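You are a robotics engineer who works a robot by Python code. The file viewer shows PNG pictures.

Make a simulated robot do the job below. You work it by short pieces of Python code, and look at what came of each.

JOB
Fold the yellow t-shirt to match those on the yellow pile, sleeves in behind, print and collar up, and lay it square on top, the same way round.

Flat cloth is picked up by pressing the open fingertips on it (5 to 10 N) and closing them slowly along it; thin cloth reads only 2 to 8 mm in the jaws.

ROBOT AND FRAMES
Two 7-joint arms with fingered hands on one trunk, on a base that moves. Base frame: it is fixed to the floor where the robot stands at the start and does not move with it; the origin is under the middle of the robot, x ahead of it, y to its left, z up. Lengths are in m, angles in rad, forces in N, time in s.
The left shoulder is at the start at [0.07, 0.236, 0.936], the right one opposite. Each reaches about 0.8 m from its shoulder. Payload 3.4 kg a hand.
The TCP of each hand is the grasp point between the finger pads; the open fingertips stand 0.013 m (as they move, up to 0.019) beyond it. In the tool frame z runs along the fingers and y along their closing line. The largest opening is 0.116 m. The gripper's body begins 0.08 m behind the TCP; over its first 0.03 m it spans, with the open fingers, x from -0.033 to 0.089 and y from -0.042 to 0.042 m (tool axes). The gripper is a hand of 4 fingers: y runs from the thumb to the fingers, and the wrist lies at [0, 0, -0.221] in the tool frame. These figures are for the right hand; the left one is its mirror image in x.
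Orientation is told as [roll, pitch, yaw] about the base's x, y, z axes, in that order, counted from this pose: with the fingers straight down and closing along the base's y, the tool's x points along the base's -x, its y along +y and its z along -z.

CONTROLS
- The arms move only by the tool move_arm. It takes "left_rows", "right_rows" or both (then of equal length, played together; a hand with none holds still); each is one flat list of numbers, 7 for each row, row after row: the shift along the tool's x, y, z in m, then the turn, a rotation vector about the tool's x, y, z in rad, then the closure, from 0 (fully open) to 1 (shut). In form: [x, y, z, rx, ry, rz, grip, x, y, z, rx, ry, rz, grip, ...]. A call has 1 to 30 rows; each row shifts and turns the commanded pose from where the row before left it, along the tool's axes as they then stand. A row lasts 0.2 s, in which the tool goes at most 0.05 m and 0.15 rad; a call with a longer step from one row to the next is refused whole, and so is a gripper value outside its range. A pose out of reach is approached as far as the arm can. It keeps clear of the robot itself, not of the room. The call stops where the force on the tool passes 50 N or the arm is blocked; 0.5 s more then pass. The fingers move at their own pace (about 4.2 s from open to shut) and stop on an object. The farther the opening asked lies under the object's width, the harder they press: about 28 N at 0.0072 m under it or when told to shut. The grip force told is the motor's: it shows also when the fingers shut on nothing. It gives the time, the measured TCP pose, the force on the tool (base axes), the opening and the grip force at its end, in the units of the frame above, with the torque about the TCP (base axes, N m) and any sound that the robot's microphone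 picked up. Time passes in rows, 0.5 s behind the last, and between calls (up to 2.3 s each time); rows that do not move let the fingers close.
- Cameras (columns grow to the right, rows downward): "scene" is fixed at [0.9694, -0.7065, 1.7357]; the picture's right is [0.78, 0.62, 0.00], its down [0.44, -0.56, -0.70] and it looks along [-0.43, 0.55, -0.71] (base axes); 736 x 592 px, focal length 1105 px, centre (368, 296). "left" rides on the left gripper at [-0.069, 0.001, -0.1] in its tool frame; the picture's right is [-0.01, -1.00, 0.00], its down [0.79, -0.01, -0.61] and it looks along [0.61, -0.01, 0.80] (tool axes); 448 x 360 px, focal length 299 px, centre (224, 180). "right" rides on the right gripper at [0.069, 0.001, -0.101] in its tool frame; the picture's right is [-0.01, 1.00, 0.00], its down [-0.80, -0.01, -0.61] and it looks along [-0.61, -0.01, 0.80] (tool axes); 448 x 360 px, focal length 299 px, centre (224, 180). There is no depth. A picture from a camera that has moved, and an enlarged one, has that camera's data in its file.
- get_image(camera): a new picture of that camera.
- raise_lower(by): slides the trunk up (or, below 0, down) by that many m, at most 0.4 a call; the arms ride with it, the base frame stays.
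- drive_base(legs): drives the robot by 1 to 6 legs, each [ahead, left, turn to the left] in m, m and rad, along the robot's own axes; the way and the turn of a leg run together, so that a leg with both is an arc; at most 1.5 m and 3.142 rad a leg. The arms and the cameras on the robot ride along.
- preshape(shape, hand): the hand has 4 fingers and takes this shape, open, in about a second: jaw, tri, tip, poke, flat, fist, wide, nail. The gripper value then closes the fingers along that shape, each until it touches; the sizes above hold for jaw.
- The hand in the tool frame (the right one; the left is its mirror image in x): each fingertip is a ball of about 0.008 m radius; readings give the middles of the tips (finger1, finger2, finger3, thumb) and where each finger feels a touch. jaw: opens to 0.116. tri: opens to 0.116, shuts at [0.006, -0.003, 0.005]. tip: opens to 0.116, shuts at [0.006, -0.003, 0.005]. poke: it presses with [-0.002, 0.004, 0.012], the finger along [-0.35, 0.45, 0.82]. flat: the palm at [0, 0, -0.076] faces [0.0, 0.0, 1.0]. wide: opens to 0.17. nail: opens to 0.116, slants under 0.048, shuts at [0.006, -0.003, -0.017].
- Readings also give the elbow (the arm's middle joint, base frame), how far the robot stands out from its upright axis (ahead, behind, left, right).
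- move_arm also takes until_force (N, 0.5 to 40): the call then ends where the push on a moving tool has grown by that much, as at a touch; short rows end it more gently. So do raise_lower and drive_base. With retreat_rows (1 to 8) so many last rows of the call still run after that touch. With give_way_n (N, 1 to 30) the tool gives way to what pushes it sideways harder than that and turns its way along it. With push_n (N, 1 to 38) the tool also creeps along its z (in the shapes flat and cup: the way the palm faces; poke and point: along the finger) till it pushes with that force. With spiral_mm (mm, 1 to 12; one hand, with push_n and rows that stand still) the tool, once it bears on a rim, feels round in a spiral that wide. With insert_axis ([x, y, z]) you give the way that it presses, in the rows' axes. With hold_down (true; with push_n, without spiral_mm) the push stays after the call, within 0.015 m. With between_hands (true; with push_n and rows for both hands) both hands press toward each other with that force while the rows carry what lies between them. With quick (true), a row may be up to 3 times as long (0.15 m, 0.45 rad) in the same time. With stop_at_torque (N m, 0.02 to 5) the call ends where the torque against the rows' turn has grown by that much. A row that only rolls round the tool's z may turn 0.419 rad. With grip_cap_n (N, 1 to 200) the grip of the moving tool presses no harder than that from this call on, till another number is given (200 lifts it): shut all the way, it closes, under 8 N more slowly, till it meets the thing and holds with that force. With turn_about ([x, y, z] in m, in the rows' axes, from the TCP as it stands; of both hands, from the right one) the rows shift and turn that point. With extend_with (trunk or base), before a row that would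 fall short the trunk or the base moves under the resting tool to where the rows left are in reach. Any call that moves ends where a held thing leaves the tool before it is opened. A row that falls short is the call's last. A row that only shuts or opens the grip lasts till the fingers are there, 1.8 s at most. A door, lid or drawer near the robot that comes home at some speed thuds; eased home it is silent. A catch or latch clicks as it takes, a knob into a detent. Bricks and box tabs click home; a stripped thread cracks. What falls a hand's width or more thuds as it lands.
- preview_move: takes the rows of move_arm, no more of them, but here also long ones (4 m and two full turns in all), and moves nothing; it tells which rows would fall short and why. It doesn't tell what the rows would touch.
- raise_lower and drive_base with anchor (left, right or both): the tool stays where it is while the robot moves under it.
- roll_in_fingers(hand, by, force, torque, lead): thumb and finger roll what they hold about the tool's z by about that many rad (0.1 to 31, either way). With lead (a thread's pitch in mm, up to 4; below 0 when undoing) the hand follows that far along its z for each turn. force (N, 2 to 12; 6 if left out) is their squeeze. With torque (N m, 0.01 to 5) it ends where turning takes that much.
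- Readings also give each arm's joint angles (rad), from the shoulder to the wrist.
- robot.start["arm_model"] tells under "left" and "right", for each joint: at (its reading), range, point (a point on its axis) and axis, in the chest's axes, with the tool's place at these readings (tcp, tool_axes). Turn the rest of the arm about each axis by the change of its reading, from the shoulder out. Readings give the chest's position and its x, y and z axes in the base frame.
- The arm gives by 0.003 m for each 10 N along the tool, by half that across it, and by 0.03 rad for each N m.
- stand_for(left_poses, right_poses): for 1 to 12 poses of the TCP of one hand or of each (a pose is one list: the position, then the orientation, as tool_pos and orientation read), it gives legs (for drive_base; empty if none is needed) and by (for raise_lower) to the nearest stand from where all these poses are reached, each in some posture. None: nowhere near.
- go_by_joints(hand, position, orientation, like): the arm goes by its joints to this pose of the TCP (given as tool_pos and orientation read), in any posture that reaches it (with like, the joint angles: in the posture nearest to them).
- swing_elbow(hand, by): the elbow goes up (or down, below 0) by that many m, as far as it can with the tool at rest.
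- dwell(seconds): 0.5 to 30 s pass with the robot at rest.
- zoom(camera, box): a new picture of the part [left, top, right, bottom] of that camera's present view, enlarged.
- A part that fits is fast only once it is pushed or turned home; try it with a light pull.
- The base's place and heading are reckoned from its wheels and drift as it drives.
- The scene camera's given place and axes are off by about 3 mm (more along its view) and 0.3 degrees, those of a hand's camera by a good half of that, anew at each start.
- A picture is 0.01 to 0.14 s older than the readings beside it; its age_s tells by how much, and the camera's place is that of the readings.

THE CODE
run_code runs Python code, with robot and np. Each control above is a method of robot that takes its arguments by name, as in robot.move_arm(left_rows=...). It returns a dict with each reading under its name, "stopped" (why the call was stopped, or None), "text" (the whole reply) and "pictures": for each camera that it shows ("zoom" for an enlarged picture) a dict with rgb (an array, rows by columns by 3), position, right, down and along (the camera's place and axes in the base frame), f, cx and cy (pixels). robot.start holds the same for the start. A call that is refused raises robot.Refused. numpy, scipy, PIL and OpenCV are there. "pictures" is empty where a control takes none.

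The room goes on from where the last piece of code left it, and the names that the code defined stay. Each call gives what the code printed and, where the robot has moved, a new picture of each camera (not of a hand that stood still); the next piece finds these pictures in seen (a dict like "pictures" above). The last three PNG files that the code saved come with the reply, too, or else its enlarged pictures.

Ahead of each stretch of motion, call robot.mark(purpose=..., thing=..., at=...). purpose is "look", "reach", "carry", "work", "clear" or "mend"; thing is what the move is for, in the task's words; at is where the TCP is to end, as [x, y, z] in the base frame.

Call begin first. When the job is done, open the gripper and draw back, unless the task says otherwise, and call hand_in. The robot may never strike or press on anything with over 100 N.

Request:
begin()

```text
The code runs in /workdir/runs/start0.
clock: 0.0
left_tool_pos: [0.4288, 0.0993, 1.0599]
left_orientation: [0.002, 0.002, 0.0]
left_contact_force: [0.0, 0.0, 0.0]
left_ft_torque: [0.0, 0.0, 0.0]
left_width: 0.1159
left_gripper_force: 0.1
left_shape: jaw
left_fingertips: [[-0.0193, 0.0658, 0.0049], [0.0189, 0.0662, 0.0051], [0.0193, -0.0659, 0.0052], [-0.0188, -0.0663, 0.0044]]
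left_joint angles: [2.731, 0.204, -2.265, 1.155, -0.457, 1.833, -0.892]
left_elbow: [0.196, 0.27, 1.179]
right_tool_pos: [0.3894, -0.2916, 1.0948]
right_orientation: [0.004, -0.002, 0.0]
right_contact_force: [0.0, 0.0, 0.0]
right_ft_torque: [0.0, 0.0, 0.0]
right_width: 0.1159
right_gripper_force: 0.0
right_shape: jaw
right_fingertips: [[0.0194, 0.0661, 0.0044], [-0.0195, 0.0658, 0.0049], [-0.0195, -0.066, 0.0055], [0.0194, -0.0663, 0.0046]]
right_joint angles: [-0.178, 2.557, 0.667, 1.272, -0.635, 2.011, 1.946]
right_elbow: [0.134, -0.372, 1.166]
trunk travel left (down, up): [-0.443, 0.497]
robot x, y, heading: [-0.0035, 0.0015, -0.002]
stands out: [0.52, 0.26, 0.35, 0.45]
chest position: [0.002, -0.0006, 0.9362]
chest axes: [[1.0, 0.0, -0.0021], [0.0, 1.0, 0.0007], [0.0021, -0.0007, 1.0]]
at 0 s; pictures: scene, right, left
```

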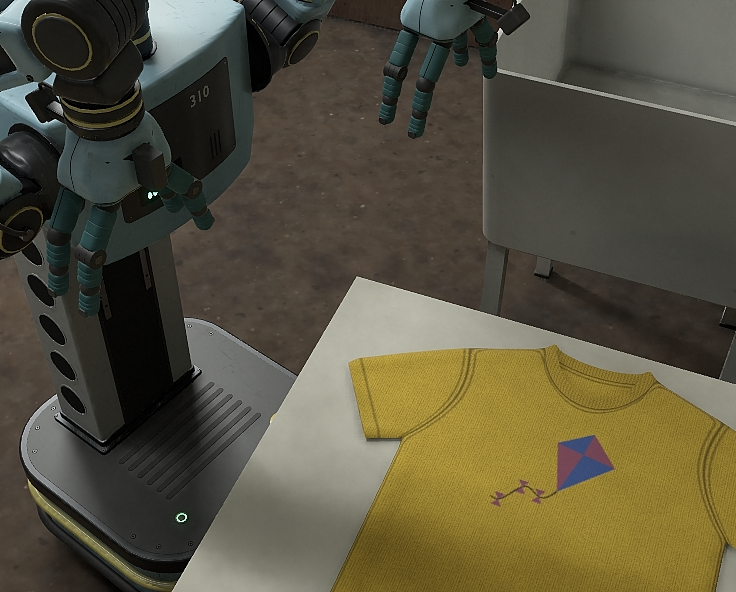

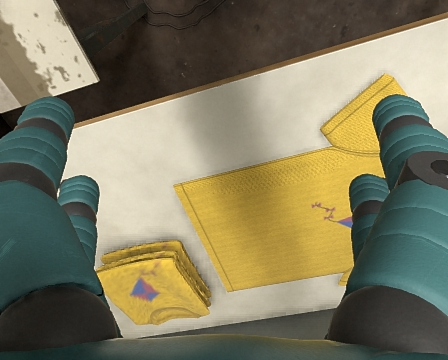

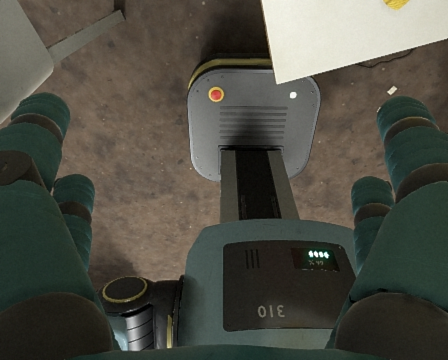

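```python
import numpy as np, cv2
from PIL import Image
print(robot.start.keys())
for k,p in robot.start['pictures'].items():
    print(k,{a:(np.round(b,4).tolist() if a!='rgb' else b.shape) for a,b in p.items() if not isinstance(b,str)})
print(robot.start['arm_model'])
print(robot.start['text'])
r=robot.zoom(camera='right',box=[80,220,230,340])
r=robot.zoom(camera='right',box=[150,60,430,310])
```

```text
dict_keys(['stopped', 'text', 'clock', 'left_tool_pos', 'left_orientation', 'left_contact_force', 'left_ft_torque', 'left_width', 'left_gripper_force', 'left_shape', 'left_fingertips', 'left_joint angles', 'left_elbow', 'right_tool_pos', 'right_orientation', 'right_contact_force', 'right_ft_torque', 'right_width', 'right_gripper_force', 'right_shape', 'right_fingertips', 'right_joint angles', 'right_elbow', 'trunk travel left (down, up)', 'robot x, y, heading', 'stands out', 'chest position', 'chest axes', 'pictures', 'arm_model'])
scene {'position': [0.9694, -0.7065, 1.7357], 'right': [0.7839, 0.6208, 0.0], 'down': [0.4439, -0.5605, -0.6991], 'along': [-0.434, 0.548, -0.715], 'f': 1104.7, 'cx': 368.0, 'cy': 296.0, 'age_s': 0.099, 'rgb': (592, 736, 3)}
right {'position': [0.3204, -0.291, 1.1946], 'right': [0.0086, 1.0, 0.0027], 'down': [0.7941, -0.0085, 0.6077], 'along': [0.6077, -0.0031, -0.7942], 'f': 299.3, 'cx': 224.0, 'cy': 180.0, 'age_s': 0.13, 'rgb': (360, 448, 3)}
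left {'position': [0.4982, 0.0993, 1.161], 'right': [0.0093, -1.0, -0.0006], 'down': [-0.794, -0.0077, 0.6079], 'along': [-0.6078, -0.0052, -0.7941], 'f': 299.3, 'cx': 224.0, 'cy': 180.0, 'age_s': 0.105, 'rgb': (360, 448, 3)}
{'left': {'at': [2.73074, 0.2042, -2.26526, 1.15488, -0.45728, 1.83294, -0.89221], 'range': [[-1.15192, 2.96706], [-0.40143, 2.56563], [-2.56563, 2.56563], [0.03491, 2.51327], [-2.86234, 2.86234], [-2.00713, 2.00713], [-3.00197, 3.00197]], 'point': [[0.068, 0.1698, 0.0001], [0.068, 0.2367, 0.0001], [0.1, 0.2534, 0.0738], [0.1931, 0.2708, 0.2426], [0.2687, 0.2259, 0.2929], [0.4237, 0.1008, 0.3468], [0.4239, 0.1008, 0.2918]], 'axis': [[0.0, -1.0, 0.0007], [-0.9176, 0.0003, 0.3975], [-0.3892, -0.2034, -0.8984], [0.6535, 0.6264, -0.4249], [-0.7511, 0.6062, -0.2615], [0.6278, 0.7784, 0.0013], [-0.0027, 0.0005, 1.0]], 'slides': [False, False, False, False, False, False, False], 'tcp': [0.4243, 0.1007, 0.1254], 'tool_axes': [[-1.0, 0.0002, -0.0027], [0.0002, 1.0, -0.0005], [0.0027, -0.0005, -1.0]]}, 'right': {'at': [-0.17767, 2.55691, 0.66602, 1.27322, -0.63443, 2.0101, 1.94587], 'range': [[-1.15192, 2.96706], [-0.40143, 2.56563], [-2.56563, 2.56563], [0.03491, 2.51327], [-2.86234, 2.86234], [-2.00713, 2.00713], [-3.00197, 3.00197]], 'point': [[0.068, -0.1686, 0.0003], [0.068, -0.2355, 0.0004], [0.08, -0.2807, 0.0678], [0.1318, -0.3715, 0.2307], [0.2103, -0.3588, 0.2934], [0.3836, -0.2905, 0.3822], [0.3839, -0.2904, 0.3272]], 'axis': [[0.0, -1.0, 0.0007], [-0.9846, 0.0001, 0.1747], [0.1457, -0.5514, 0.8214], [-0.5326, 0.656, 0.5348], [0.8398, 0.331, 0.4303], [-0.3665, 0.9304, -0.0004], [0.0052, 0.0017, -1.0]], 'slides': [False, False, False, False, False, False, False], 'tcp': [0.3848, -0.2901, 0.1608], 'tool_axes': [[-1.0, -0.0003, -0.0052], [-0.0003, 1.0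, 0.0017], [0.0052, 0.0017, -1.0]]}}
clock: 0.0
left_tool_pos: [0.4288, 0.0993, 1.0599]
left_orientation: [0.002, 0.002, 0.0]
left_contact_force: [0.0, 0.0, 0.0]
left_ft_torque: [0.0, 0.0, 0.0]
left_width: 0.1159
left_gripper_force: 0.1
left_shape: jaw
left_fingertips: [[-0.0193, 0.0658, 0.0049], [0.0189, 0.0662, 0.0051], [0.0193, -0.0659, 0.0052], [-0.0188, -0.0663, 0.0044]]
left_joint angles: [2.731, 0.204, -2.265, 1.155, -0.457, 1.833, -0.892]
left_elbow: [0.196, 0.27, 1.179]
right_tool_pos: [0.3894, -0.2916, 1.0948]
right_orientation: [0.004, -0.002, 0.0]
right_contact_force: [0.0, 0.0, 0.0]
right_ft_torque: [0.0, 0.0, 0.0]
right_width: 0.1159
right_gripper_force: 0.0
right_shape: jaw
right_fingertips: [[0.0194, 0.0661, 0.0044], [-0.0195, 0.0658, 0.0049], [-0.0195, -0.066, 0.0055], [0.0194, -0.0663, 0.0046]]
right_joint angles: [-0.178, 2.557, 0.667, 1.272, -0.635, 2.011, 1.946]
right_elbow: [0.134, -0.372, 1.166]
trunk travel left (down, up): [-0.443, 0.497]
robot x, y, heading: [-0.0035, 0.0015, -0.002]
stands out: [0.52, 0.26, 0.35, 0.45]
chest position: [0.002, -0.0006, 0.9362]
chest axes: [[1.0, 0.0, -0.0021], [0.0, 1.0, 0.0007], [0.0021, -0.0007, 1.0]]
at 0 s; pictures: 002_zoom.png, 003_zoom.png
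```

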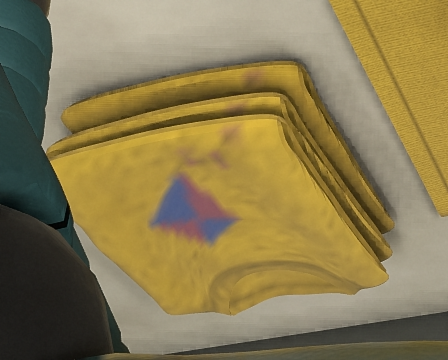

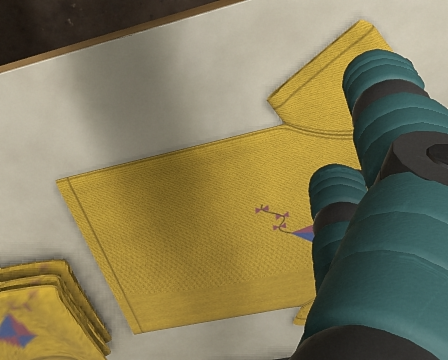

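```python
def ray(p,u,v):
    d=np.array(p['along'])+np.array(p['right'])*(u-p['cx'])/p['f']+np.array(p['down'])*(v-p['cy'])/p['f']
    return np.array(p['position']),d/np.linalg.norm(d)
def onz(p,u,v,z):
    o,d=ray(p,u,v); return o+d*(z-o[2])/d[2]
def tri(*obs):
    A=np.zeros((3,3));b=np.zeros(3);rs=[]
    for p,u,v in obs:
        o,d=ray(p,u,v);M=np.eye(3)-np.outer(d,d);A+=M;b+=M@o;rs.append((o,M))
    x=np.linalg.solve(A,b);return x,[np.linalg.norm(M@(x-o)) for o,M in rs]
def proj(p,X):
    X=np.asarray(X,float)-np.array(p['position'])
    z=X@np.array(p['along'])
    return np.stack([p['cx']+p['f']*(X@np.array(p['right']))/z,p['cy']+p['f']*(X@np.array(p['down']))/z],-1)
def save(a,n): Image.fromarray(np.asarray(a).astype(np.uint8)).save(n)
S0=robot.start['pictures']['scene'];R0=robot.start['pictures']['right'];L0=robot.start['pictures']['left']
Z2=r['pictures']['zoom']
print({a:b for a,b in Z2.items() if a!='rgb'})
print(tri((S0,497,498),(Z2,262,210)))
print(tri((S0,557,490),(Z2,292,233)))
print(tri((S0,366,439),(Z2,268,98)))
print(tri((S0,402,439),(Z2,283,124)))
print(tri((S0,349,361),(Z2,362,19)))
print(tri((S0,357,277),(L0,276,83)))
```

```text
{'position': array([ 0.3204, -0.291 ,  1.1946]), 'right': array([0.0086, 1.    , 0.0027]), 'down': array([ 0.7941, -0.0085,  0.6077]), 'along': array([ 0.6077, -0.0031, -0.7942]), 'f': 430.9, 'cx': 129.0, 'cy': 172.8, 'age_s': 0.13}
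(array([ 0.67977828, -0.13074811,  0.80151771]), [np.float64(0.0013839762977542918), np.float64(0.001383976297754384)])
(array([ 0.72151241, -0.0842741 ,  0.80021135]), [np.float64(0.001355749862852882), np.float64(0.0013557498628529712)])
(array([ 0.52876653, -0.15108721,  0.79659857]), [np.float64(0.0021363970987709107), np.float64(0.002136397098770835)])
(array([ 0.55920833, -0.12922933,  0.79824936]), [np.float64(0.0014752320119981617), np.float64(0.0014752320119981596)])
(array([ 0.4482982 , -0.08155003,  0.80091562]), [np.float64(0.001215988709146813), np.float64(0.001215988709146817)])
(array([0.36749901, 0.03337833, 0.79251281]), [np.float64(0.000992264537551372), np.float64(0.0009922645375512326)])
at 0 s; pictures: none, as the robot has not moved
```

```python
def ortho(p,z,x0,x1,y0,y1,res=0.001,grid=0.05,M=None):
    # image: columns: y decreasing to right ; rows: x decreasing downward
    ys=np.arange(y1,y0,-res);xs=np.arange(x1,x0,-res)
    X,Y=np.meshgrid(xs,ys,indexing='ij')
    P=np.stack([X,Y,np.full_like(X,z)],-1)
    if M is not None: P=M(P)
    uv=proj(p,P).astype(np.float32)
    zz=(P-np.array(p['position']))@np.array(p['along'])
    uv[zz<0.01]=-100
    im=cv2.remap(np.ascontiguousarray(p['rgb']),uv[...,0]-0.5,uv[...,1]-0.5,cv2.INTER_CUBIC)
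    if grid:
        ov=im.copy()
        for x in np.arange(np.ceil(x0/grid)*grid,x1,grid):
            r_=int(round((x1-x)/res));cv2.line(ov,(0,r_),(im.shape[1],r_),(0,255,255),1)
        for y in np.arange(np.ceil(y0/grid)*grid,y1,grid):
            c=int(round((y1-y)/res));cv2.line(ov,(c,0),(c,im.shape[0]),(0,255,255),1)
        im=cv2.addWeighted(im,0.75,ov,0.25,0)
        for x in np.arange(np.ceil(x0/grid)*grid,x1,grid):
            r_=int(round((x1-x)/res));cv2.putText(im,'%.2f'%x,(0,r_),0,0.35,(255,0,0),1)
        for y in np.arange(np.ceil(y0/grid)*grid,y1,grid):
            c=int(round((y1-y)/res));cv2.putText(im,'%.2f'%y,(c-14,10),0,0.33,(255,0,0),1)
    return im
save(ortho(S0,0.797,0.25,1.25,-0.9,0.3,0.001),'a.png')
save(ortho(R0,0.797,0.25,1.35,-0.9,0.3,0.001),'b.png')
```

```text
at 0 s; pictures: a.png, b.png
```

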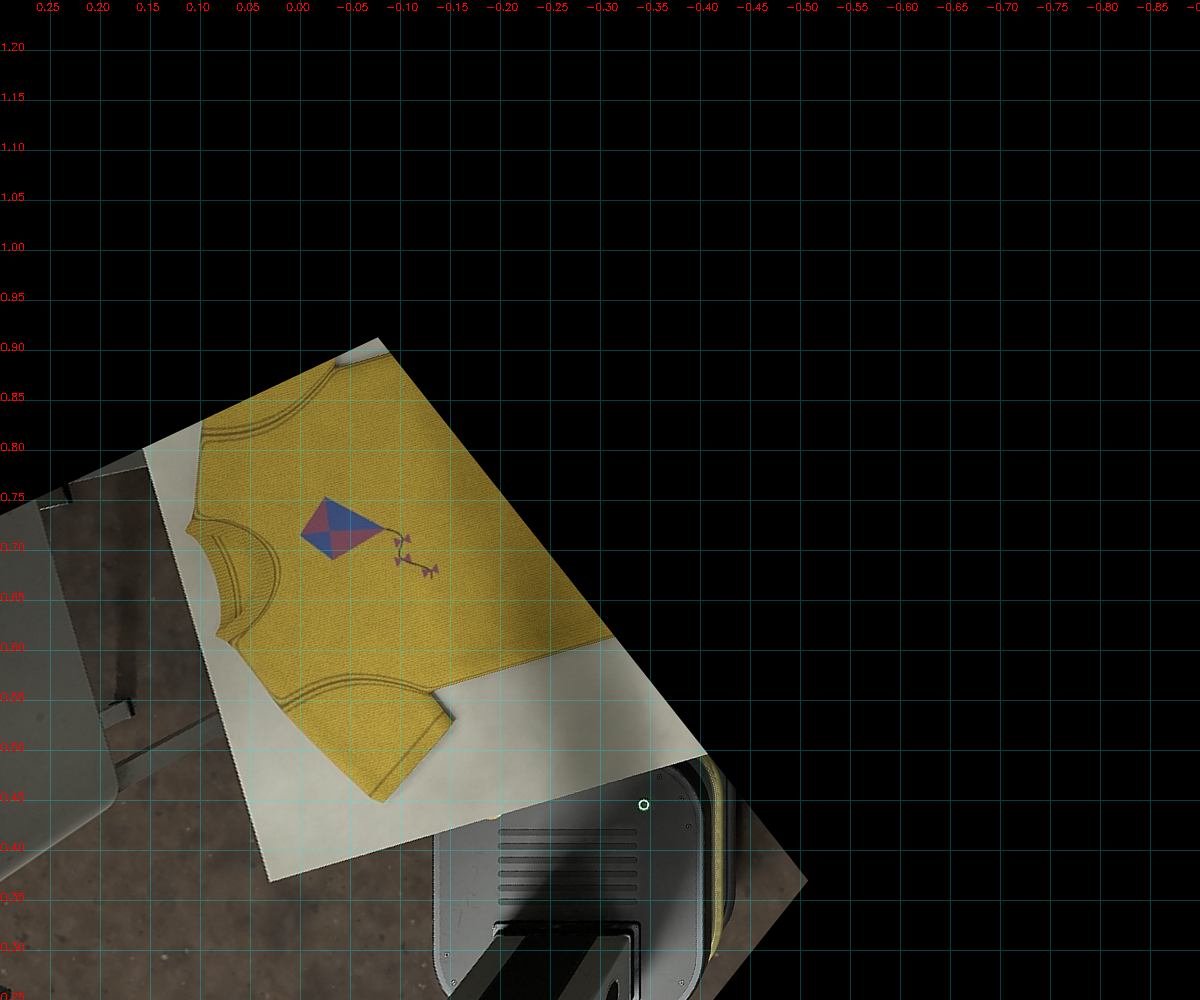

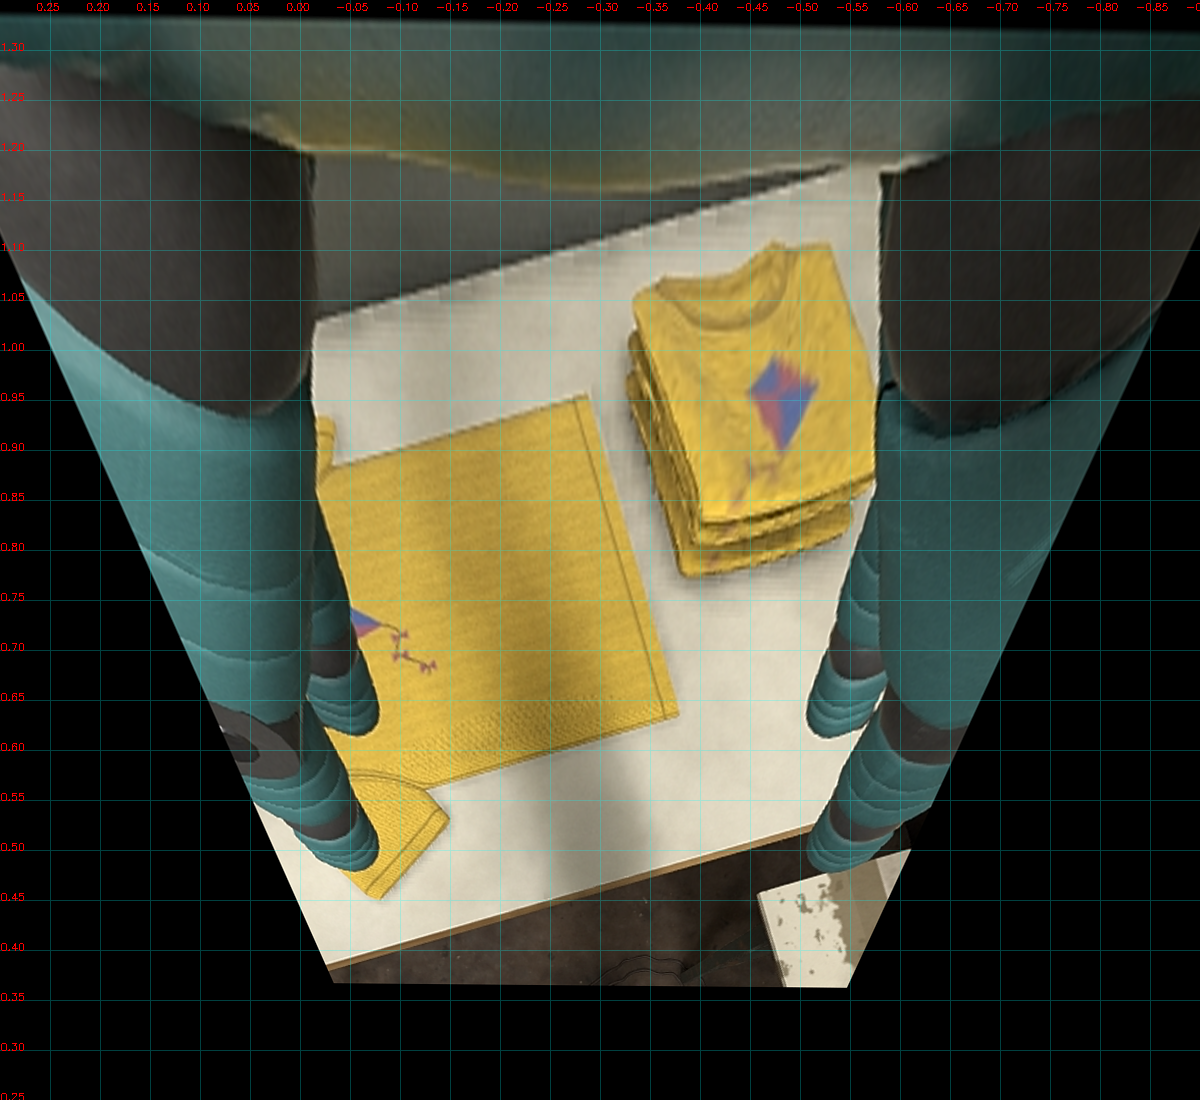

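```python
import time
z1=robot.zoom(camera='right',box=[0,0,240,190])['pictures']['zoom']
z2=robot.zoom(camera='left',box=[170,0,448,230])['pictures']['zoom']
z3=robot.zoom(camera='scene',box=[330,300,700,592])['pictures']['zoom']
```

```text
at 0 s; pictures: 004_zoom.png, 005_zoom.png, 006_zoom.png
```

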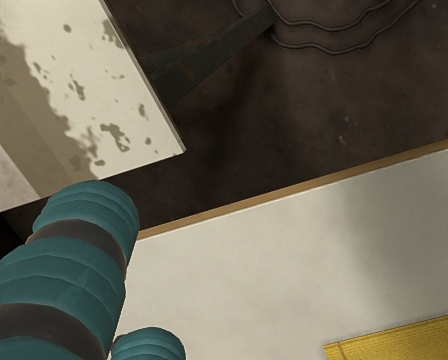

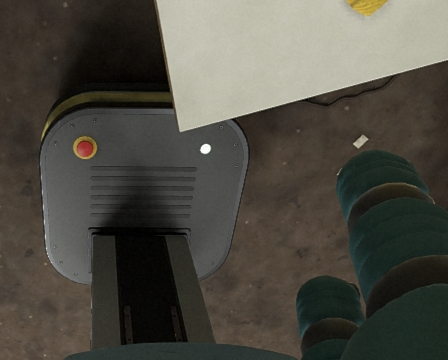

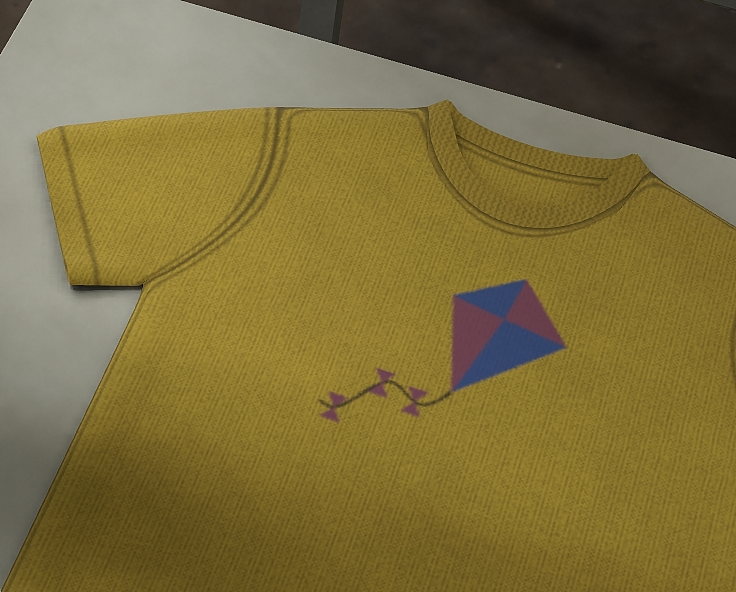

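```python
e0=onz(S0,357,277,0.795);e1=onz(S0,173,591,0.795)
TH=np.arctan2(e1[0]-e0[0],-(e1[1]-e0[1]));print('table angle',np.degrees(TH))
A=np.array([np.cos(TH),np.sin(TH),0]);B=np.array([-np.sin(TH),np.cos(TH),0]);Zv=np.array([0,0,1.])
RT=np.stack([A,B,Zv],1)
def toT(p): return np.asarray(p)@RT
def frT(q): return np.asarray(q)@RT.T
np.set_printoptions(precision=4,suppress=True,linewidth=150)
print('corner',toT(e0))
print('leg foot',toT(onz(z1,272,20,0)),onz(z1,272,20,0))
for z in (0.4,0.45,0.6,0.7,0.75,0.8):
    print(z,'corner',toT(onz(z1,185,151,z)),'edge',toT(onz(z1,103,0,z)),'legtop',toT(onz(z1,158,90,z)))
# base
for uv in [(40,140),(250,130),(130,85),(215,280),(80,283)]:
    print(uv,onz(z2,*uv,0.2))
print('base led',tri((S0,181,518),(L0,293,95)))
print('col foot',tri((S0,197,369),(L0,221,146)),tri((S0,102,446),(L0,282,146)))
print('panel',tri((S0,228,55),(L0,223,243)))
print('310',tri((S0,199,97),(L0,271,310)),tri((S0,152,196),(L0,319,254)))
def orthoT(p,z,a0,a1,b0,b1,res=0.001,grid=0.05): return ortho(p,z,a0,a1,b0,b1,res,grid,M=frT)
save(orthoT(R0,0.797,0.3,1.1,-0.95,0.0,0.001),'b.png')
save(orthoT(S0,0.797,0.3,1.0,-0.65,0.0,0.0008),'a.png')
zp=robot.zoom(camera='right',box=[88,230,218,334])['pictures']['zoom']
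save(zp['rgb'],'c.png')
```

```text
table angle 16.330803580224202
corner [ 0.362  -0.0733  0.795 ]
leg foot [ 0.3063 -0.677   0.    ] [ 0.4843 -0.5636  0.    ]
0.4 corner [ 0.393  -0.7653  0.4   ] edge [ 0.1997 -0.7625  0.4   ] legtop [ 0.3101 -0.7563  0.4   ]
0.45 corner [ 0.3825 -0.7404  0.45  ] edge [ 0.2013 -0.7378  0.45  ] legtop [ 0.3048 -0.7319  0.45  ]
0.6 corner [ 0.3509 -0.6657  0.6   ] edge [ 0.2062 -0.6636  0.6   ] legtop [ 0.2888 -0.6589  0.6   ]
0.7 corner [ 0.3298 -0.6158  0.7   ] edge [ 0.2095 -0.6141  0.7   ] legtop [ 0.2782 -0.6102  0.7   ]
0.75 corner [ 0.3193 -0.5909  0.75  ] edge [ 0.2111 -0.5893  0.75  ] legtop [ 0.2729 -0.5858  0.75  ]
0.8 corner [ 0.3088 -0.566   0.8   ] edge [ 0.2128 -0.5646  0.8   ] legtop [ 0.2676 -0.5615  0.8   ]
(40, 140) [0.1358 0.2169 0.2   ]
(250, 130) [ 0.1612 -0.2192  0.2   ]
(130, 85) [0.2475 0.0338 0.2   ]
(215, 280) [-0.2289 -0.2099  0.2   ]
(80, 283) [-0.242  0.138  0.2  ]
base led (array([ 0.1313, -0.1257,  0.2315]), [np.float64(0.0013475202019714923), np.float64(0.0013475202019714832)])
col foot (array([-0.0551,  0.1048,  0.2462]), [np.float64(0.003998404924474488), np.float64(0.003998404924474413)]) (array([-0.0583, -0.1131,  0.2435]), [np.float64(0.0071629709896671966), np.float64(0.007162970989667147)])
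panel (array([0.1445, 0.0993, 0.9276]), [np.float64(0.05359503753752962), np.float64(0.05359503753752966)])
310 (array([0.1225, 0.0334, 0.9503]), [np.float64(0.0012228982787677236), np.float64(0.0012228982787678136)]) (array([ 0.1146, -0.0568,  0.8504]), [np.float64(0.0017855020552688978), np.float64(0.0017855020552686954)])
at 0 s; pictures: b.png, a.png, c.png
```

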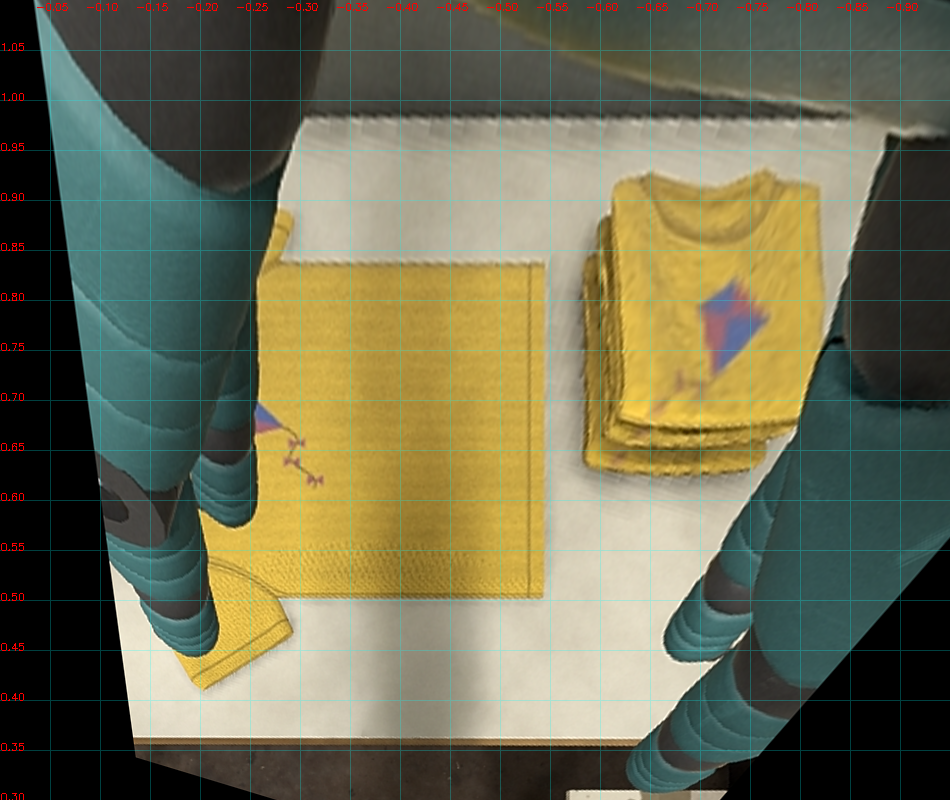

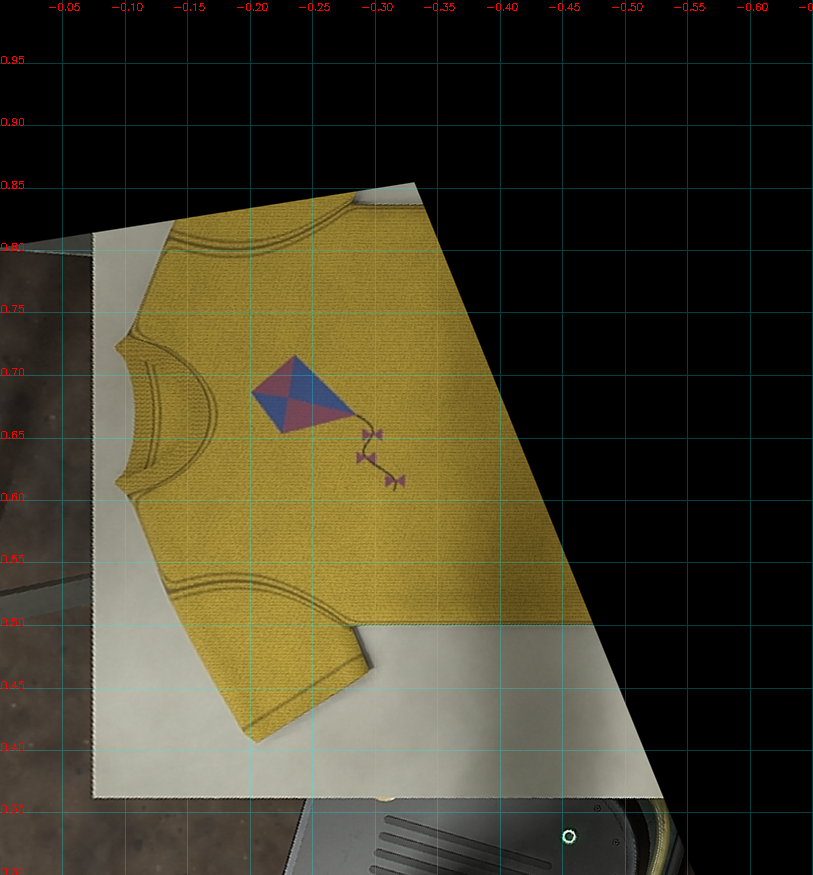

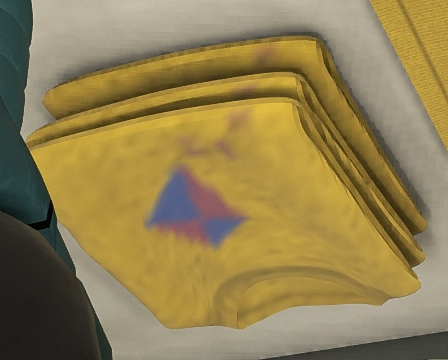

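```python
fa=orthoT(R0,0.0,-0.4,0.7,-1.0,0.5,0.002,0.1);fb=orthoT(L0,0.0,-0.4,0.7,-1.0,0.5,0.002,0.1)
save(np.clip(np.vstack([fa,fb]).astype(float)*1.8,0,255),'a.png')
save(np.clip(orthoT(S0,0.0,-0.4,1.2,-0.6,1.0,0.002,0.1).astype(float)*1.5,0,255),'b.png')
from scipy.spatial.transform import Rotation as Rot
from scipy.optimize import least_squares
AM=robot.start['arm_model']
def fk(h,q):
    m=AM[h];R=np.eye(3);t=np.zeros(3);pts=[]
    for i in range(7):
        p=np.array(m['point'][i]);ax=np.array(m['axis'][i]);ax=ax/np.linalg.norm(ax)
        pts.append(R@p+t)
        Ri=Rot.from_rotvec(ax*(q[i]-m['at'][i])).as_matrix()
        t=R@(p-Ri@p)+t;R=R@Ri
    return R@np.array(m['tcp'])+t,R@np.array(m['tool_axes']).T,np.array(pts)
R00=np.diag([-1.,1,-1])
def ori2R(o): return Rot.from_euler('xyz',o).as_matrix()@R00
def R2ori(R): return Rot.from_matrix(R@R00.T).as_euler('xyz')
for h in ('left','right'):
    p,R,pts=fk(h,AM[h]['at']);print(np.linalg.norm(pts[3]-pts[1]),np.linalg.norm(pts[5]-pts[3]),np.linalg.norm(p-pts[5]))
    qs=np.array(AM[h]['at']);print([ (round(e,2),round(float(np.linalg.norm(np.diff(fk(h,np.r_[qs[:3],e,qs[4:]])[2][[1,5]],axis=0))),3)) for e in (0.035,0.3,0.6,1,1.5,2,2.5)])
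```

```text
0.2749892179704506 0.30485078317104586 0.22140083559011242
[(0.04, 0.578), (0.3, 0.579), (0.6, 0.568), (1, 0.534), (1.5, 0.462), (2, 0.361), (2.5, 0.238)]
0.27496277929930807 0.30482206284978786 0.2214036133399814
[(0.04, 0.578), (0.3, 0.579), (0.6, 0.568), (1, 0.534), (1.5, 0.462), (2, 0.361), (2.5, 0.238)]
at 0 s; pictures: a.png, b.png
```

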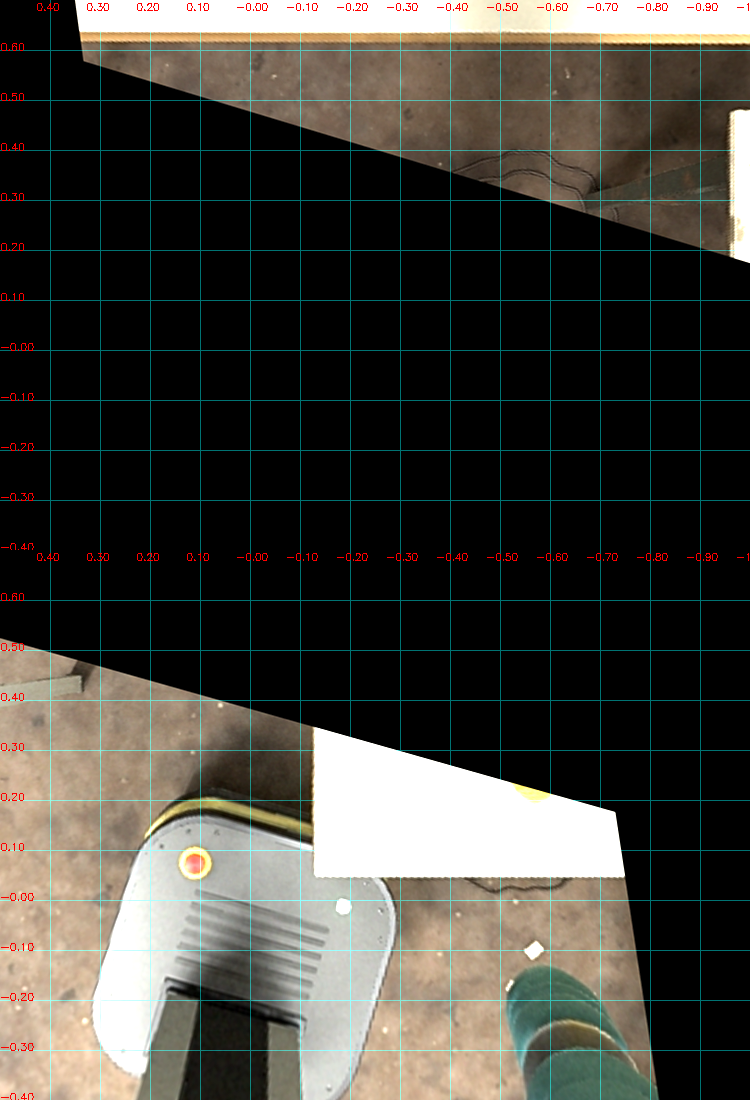

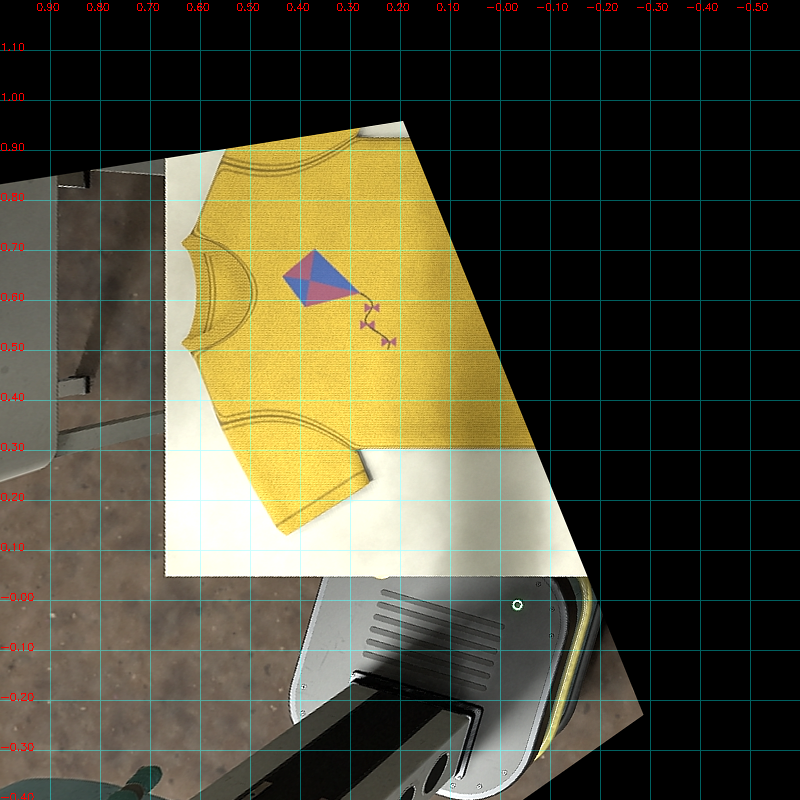

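```python
def Rz(t): return Rot.from_euler('z',t).as_matrix()
def Ry(t): return Rot.from_euler('y',t).as_matrix()
def Rx(t): return Rot.from_euler('x',t).as_matrix()
# tool rotation in TABLE frame: yaw (deg), lean la: fingers point toward +a ; lb: fingers point toward +b
def RTool(yaw,la=0,lb=0): return Rx(np.radians(lb))@Ry(-np.radians(la))@Rz(np.radians(yaw))@R00
print(RTool(90,30)[:,2],RTool(0,0,30)[:,2])
def ik(h,p,R,q0,w=0.002):
    lo,hi=np.array(AM[h]['range']).T
    def f(q):
        pp,RR,_=fk(h,q)
        return np.r_[pp-p,0.2*Rot.from_matrix(RR@R.T).as_rotvec(),w*(q-q0)]
    s=least_squares(f,np.clip(q0,lo+0.06,hi-0.06),bounds=(lo+0.05,hi-0.05),max_nfev=60)
    return s.x,np.linalg.norm(s.fun[:6])
K={'K1':((0.755,-0.147,0.81),(0.755,-0.512,0.81),RTool(90)),
'K2':((0.84,-0.147,1.18),(0.84,-0.512,1.18),RTool(90,35)),
'K3':((0.48,-0.147,0.82),(0.48,-0.512,0.82),RTool(90,35)),
'K4':((0.80,-0.21,0.81),(0.705,-0.515,0.81),RTool(90)),
'K5':((0.50,-0.21,0.83),(0.58,-0.515,0.83),RTool(90,35)),
'K6':((0.62,-0.135,0.815),(0.49,-0.135,0.815),RTool(0)),
'K7':((0.62,-0.52,0.83),(0.49,-0.52,0.83),RTool(0,0,30))}
for ba,sz in ((0.19,1.12),(0.2,1.18),(0.22,1.22)):
    print('---',ba,sz)
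    for h,i,q in (('left',0,np.array([0.6,0.8,-0.6,1.2,0,0.8,0.])),('right',1,np.array([0.6,0.8,-0.6,1.2,0,0.8,0.]))):
        for k,v in K.items():
            p=np.array(v[i])-np.array([ba,-0.33,sz])
            q2,e=ik(h,p,v[2],q)
            print(h,k,np.round(q2,2),round(e,4),'elbow',np.round(fk(h,q2)[2][3],2));q=q2
```

```text
[ 0.5    0.    -0.866] [ 0.     0.5   -0.866]
--- 0.19 1.12
left K1 [ 1.4   0.53 -1.59  1.21 -1.67  1.43  0.69] 0.0001 elbow [ 0.31  0.35 -0.04]
left K2 [ 1.96  0.49 -1.41  1.13 -1.77  1.55  0.63] 0.0 elbow [0.3  0.34 0.1 ]
left K3 [ 1.01  0.74 -1.82  2.46 -2.81  1.88  1.8 ] 0.0743 elbow [ 0.25  0.4  -0.12]
left K4 [ 1.26  0.13 -1.17  0.71 -2.04  1.56  0.52] 0.0002 elbow [ 0.33  0.25 -0.07]
left K5 [ 0.89  0.62 -1.6   2.46 -2.81  1.95  1.68] 0.0404 elbow [ 0.25  0.37 -0.15]
left K6 [ 1.05  0.9  -1.24  1.94 -1.89  1.61 -0.58] 0.0001 elbow [ 0.24  0.43 -0.09]
left K7 [ 1.35 -0.35 -1.57  1.03 -1.92  1.72 -0.22] 0.0896 elbow [ 0.31  0.12 -0.05]
right K1 [ 1.4   0.53 -1.59  1.21 -1.67  1.43  0.68] 0.0001 elbow [ 0.31 -0.35 -0.04]
right K2 [ 1.96  0.49 -1.41  1.13 -1.77  1.54  0.63] 0.0 elbow [ 0.3  -0.34  0.1 ]
right K3 [ 1.19  0.7  -1.96  2.46 -2.72  1.83  1.92] 0.0742 elbow [ 0.27 -0.39 -0.09]
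right K4 [ 1.24  0.68 -1.39  1.52 -1.82  1.53  0.82] 0.0001 elbow [ 0.29 -0.39 -0.07]
right K5 [ 1.07  1.11 -1.55  2.46 -2.62  1.41  1.45] 0.0162 elbow [ 0.2  -0.47 -0.07]
right K6 [ 0.74 -0.35 -1.21  1.41 -2.51  1.88  2.95] 0.0197 elbow [ 0.24 -0.12 -0.18]
right K7 [ 0.77  1.57 -1.17  2.41 -1.47  0.93  2.28] 0.0001 elbow [ 0.1  -0.51 -0.01]
--- 0.2 1.18
left K1 [ 1.3   0.52 -1.62  1.18 -1.72  1.32  0.69] 0.0001 elbow [ 0.31  0.35 -0.07]
left K2 [ 1.84  0.61 -1.4   1.37 -1.84  1.49  0.75] 0.0 elbow [0.3  0.37 0.07]
left K3 [ 1.51  0.48 -2.52  2.46 -2.81  1.58  2.38] 0.0418 elbow [ 0.32  0.35 -0.04]
left K4 [ 1.29  0.14 -1.56  0.67 -1.72  1.34  0.54] 0.0003 elbow [ 0.33  0.25 -0.07]
left K5 [ 1.38  0.53 -2.26  2.46 -2.81  1.63  2.2 ] 0.0149 elbow [ 0.31  0.36 -0.06]
left K6 [ 1.48  0.87 -1.93  1.9  -1.77  1.2  -0.49] 0.0001 elbow [ 0.26  0.43 -0.03]
left K7 [ 1.18 -0.35 -1.57  1.01 -2.09  1.67 -0.22] 0.0912 elbow [ 0.3   0.12 -0.09]
right K1 [ 1.3   0.51 -1.62  1.18 -1.72  1.32  0.69] 0.0001 elbow [ 0.31 -0.35 -0.07]
right K2 [ 1.84  0.61 -1.4   1.37 -1.83  1.49  0.75] 0.0 elbow [ 0.3  -0.37  0.07]
right K3 [ 1.51  0.48 -2.52  2.46 -2.81  1.58  2.38] 0.0415 elbow [ 0.32 -0.35 -0.04]
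right K4 [ 1.41  0.66 -1.82  1.48 -1.67  1.22  0.86] 0.0001 elbow [ 0.3  -0.38 -0.04]
right K5 [ 1.76  0.84 -2.51  2.43 -2.81  1.17  2.04] 0.001 elbow [ 0.26 -0.43  0.01]
right K6 [ 0.65 -0.35 -1.28  1.32 -2.59  1.76  2.95] 0.012 elbow [ 0.22 -0.12 -0.19]
right K7 [-0.37  0.31  0.15  2.34 -2.22  1.85  1.88] 0.0001 elbow [ 0.   -0.32 -0.25]
--- 0.22 1.22
left K1 [ 1.21  0.54 -1.61  1.22 -1.8   1.26  0.72] 0.0001 elbow [ 0.3   0.35 -0.09]
left K2 [ 1.73  0.69 -1.36  1.56 -1.91  1.49  0.84] 0.0 elbow [0.29 0.39 0.04]
left K3 [ 1.44  0.48 -2.52  2.46 -2.81  1.58  2.38] 0.036 elbow [ 0.31  0.35 -0.06]
left K4 [ 1.23  0.19 -1.6   0.76 -1.74  1.26  0.6 ] 0.0002 elbow [ 0.33  0.26 -0.09]
left K5 [ 1.5   0.29 -2.52  2.44 -2.81  1.55  2.52] 0.0036 elbow [ 0.33  0.3  -0.04]
left K6 [ 1.62  0.78 -2.24  1.91 -1.77  0.97 -0.39] 0.0002 elbow [ 0.28  0.41 -0.01]
left K7 [ 1.06 -0.35 -1.57  1.01 -2.2   1.65 -0.21] 0.091 elbow [ 0.28  0.12 -0.12]
right K1 [ 1.21  0.54 -1.61  1.22 -1.79  1.26  0.72] 0.0001 elbow [ 0.3  -0.35 -0.09]
right K2 [ 1.73  0.69 -1.36  1.56 -1.91  1.49  0.84] 0.0 elbow [ 0.29 -0.39  0.04]
right K3 [ 1.44  0.48 -2.52  2.46 -2.81  1.58  2.38] 0.0359 elbow [ 0.31 -0.35 -0.06]
right K4 [ 1.36  0.66 -1.87  1.51 -1.72  1.13  0.9 ] 0.0001 elbow [ 0.29 -0.38 -0.06]
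right K5 [ 1.65  0.73 -2.52  2.36 -2.81  1.2   2.12] 0.0149 elbow [ 0.28 -0.4  -0.  ]
right K6 [ 0.55 -0.35 -1.33  1.27 -2.68  1.69  2.95] 0.0095 elbow [ 0.2  -0.12 -0.21]
right K7 [-0.51  0.35  0.13  2.29 -2.25  1.69  1.8 ] 0.0001 elbow [-0.03 -0.33 -0.24]
at 0 s; pictures: none, as the robot has not moved
```

```python
ST={'last':robot.start}
def upd(r):
    ST['last']=r; return r
def basepose():
    x,y,h=ST['last']['robot x, y, heading'];q=toT([x,y,0]);return q[0],q[1],np.degrees(h-TH)
def legto(a,b,hd):
    x,y,h=ST['last']['robot x, y, heading'];t=frT([a,b,0]);th=TH+np.radians(hd)-h
    d=Rz(-h)@(t-np.array([x,y,0]))
    if abs(th)<1e-4: return [float(d[0]),float(d[1]),float(th)]
    V=np.array([[np.sin(th),-(1-np.cos(th))],[1-np.cos(th),np.sin(th)]])/th
    l=np.linalg.solve(V,d[:2]);return [float(l[0]),float(l[1]),float(th)]
def show(r=None):
    r=r or ST['last']
    print('t',r['clock'],'stopped',r['stopped'],'base',np.round(basepose(),3),'chest z',r['chest position'][2])
    for h in ('left','right'):
        R=RT.T@ori2R(r[h+'_orientation'])
        print(h,'T',toT(r[h+'_tool_pos']),'zdir',np.round(R[:,2],2),'xdir',np.round(R[:,0],2),'F',np.round(toT(r[h+'_contact_force']),1),'w',r[h+'_width'],'gf',r[h+'_gripper_force'],'q',r[h+'_joint angles'])
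leg=legto(0.18,-0.33,0);print(leg)
robot.mark(purpose='reach',thing='yellow t-shirt',at=frT([0.755,-0.512,0.81]).tolist())
r=upd(robot.drive_base(legs=[leg]));show();print(r['text'])
```

```text
[0.2293865226444411, -0.3038844128135282, 0.28702629197139023]
t 2.8 stopped None base [ 0.185 -0.33   0.801] chest z 0.9362
left T [ 0.6118 -0.22    1.0596] zdir [-0.  0. -1.] xdir [-1.   -0.02  0.  ] F [-0.2  0.1 -0.2] w 0.1159 gf 0.0 q [2.73, 0.202, -2.264, 1.154, -0.457, 1.834, -0.892]
right T [ 0.5802 -0.6116  1.0942] zdir [-0.  0. -1.] xdir [-1.   -0.02  0.  ] F [-0.  -0.1  0.2] w 0.1159 gf 0.1 q [-0.178, 2.557, 0.665, 1.272, -0.634, 2.011, 1.944]
clock: 2.8
left_tool_pos: [0.649, -0.0391, 1.0596]
left_orientation: [0.002, 0.004, 0.304]
left_contact_force: [-0.2, 0.0, -0.2]
left_ft_torque: [0.0, -0.02, 0.01]
left_width: 0.1159
left_gripper_force: 0.0
left_shape: jaw
left_fingertips: [[-0.0193, 0.0658, 0.0049], [0.0189, 0.0662, 0.0051], [0.0193, -0.0659, 0.0052], [-0.0188, -0.0663, 0.0044]]
left_joint angles: [2.73, 0.202, -2.264, 1.154, -0.457, 1.834, -0.892]
left_elbow: [0.375, 0.054, 1.178]
right_tool_pos: [0.7288, -0.4238, 1.0942]
right_orientation: [0.005, 0.0, 0.304]
right_contact_force: [0.0, -0.1, 0.2]
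right_ft_torque: [0.02, 0.0, 0.01]
right_width: 0.1159
right_gripper_force: 0.1
right_shape: jaw
right_fingertips: [[0.0194, 0.0661, 0.0044], [-0.0195, 0.0658, 0.0049], [-0.0195, -0.066, 0.0055], [0.0194, -0.0663, 0.0046]]
right_joint angles: [-0.178, 2.557, 0.665, 1.272, -0.634, 2.011, 1.944]
right_elbow: [0.509, -0.577, 1.166]
trunk travel left (down, up): [-0.443, 0.497]
robot x, y, heading: [0.2701, -0.2647, 0.299]
stands out: [0.52, 0.26, 0.34, 0.45]
chest position: [0.2717, -0.2619, 0.9362]
chest axes: [[0.9541, 0.2994, -0.0026], [-0.2994, 0.9541, 0.0012], [0.0028, -0.0003, 1.0]]
at 3 s; pictures: scene, right, left
```

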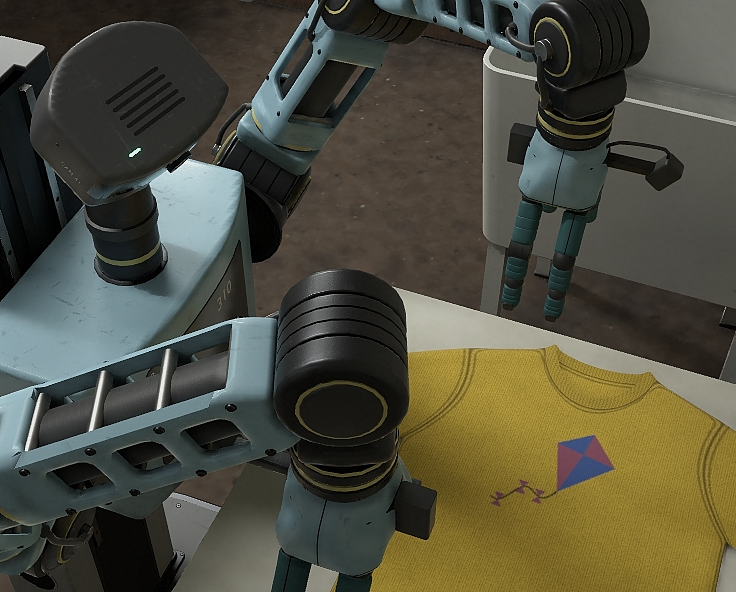

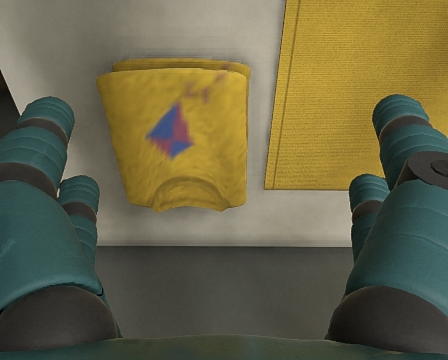

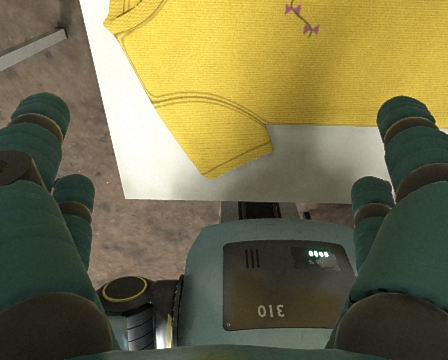

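```python
R1=seen['right'];L1=seen['left']
zp1=robot.zoom(camera='right',box=[70,45,290,222])['pictures']['zoom']
save(zp1['rgb'],'c.png')
save(np.hstack([orthoT(R1,0.797,0.5,1.05,-0.9,-0.3,0.001),orthoT(L1,0.797,0.3,0.85,-0.55,0.0,0.001)]),'a.png')
save(np.hstack([orthoT(zp1,0.85,0.57,0.9,-0.82,-0.53,0.0005),orthoT(zp,0.85,0.57,0.9,-0.82,-0.53,0.0005)]),'b.png')
```

```text
at 3 s; pictures: c.png, a.png, b.png
```

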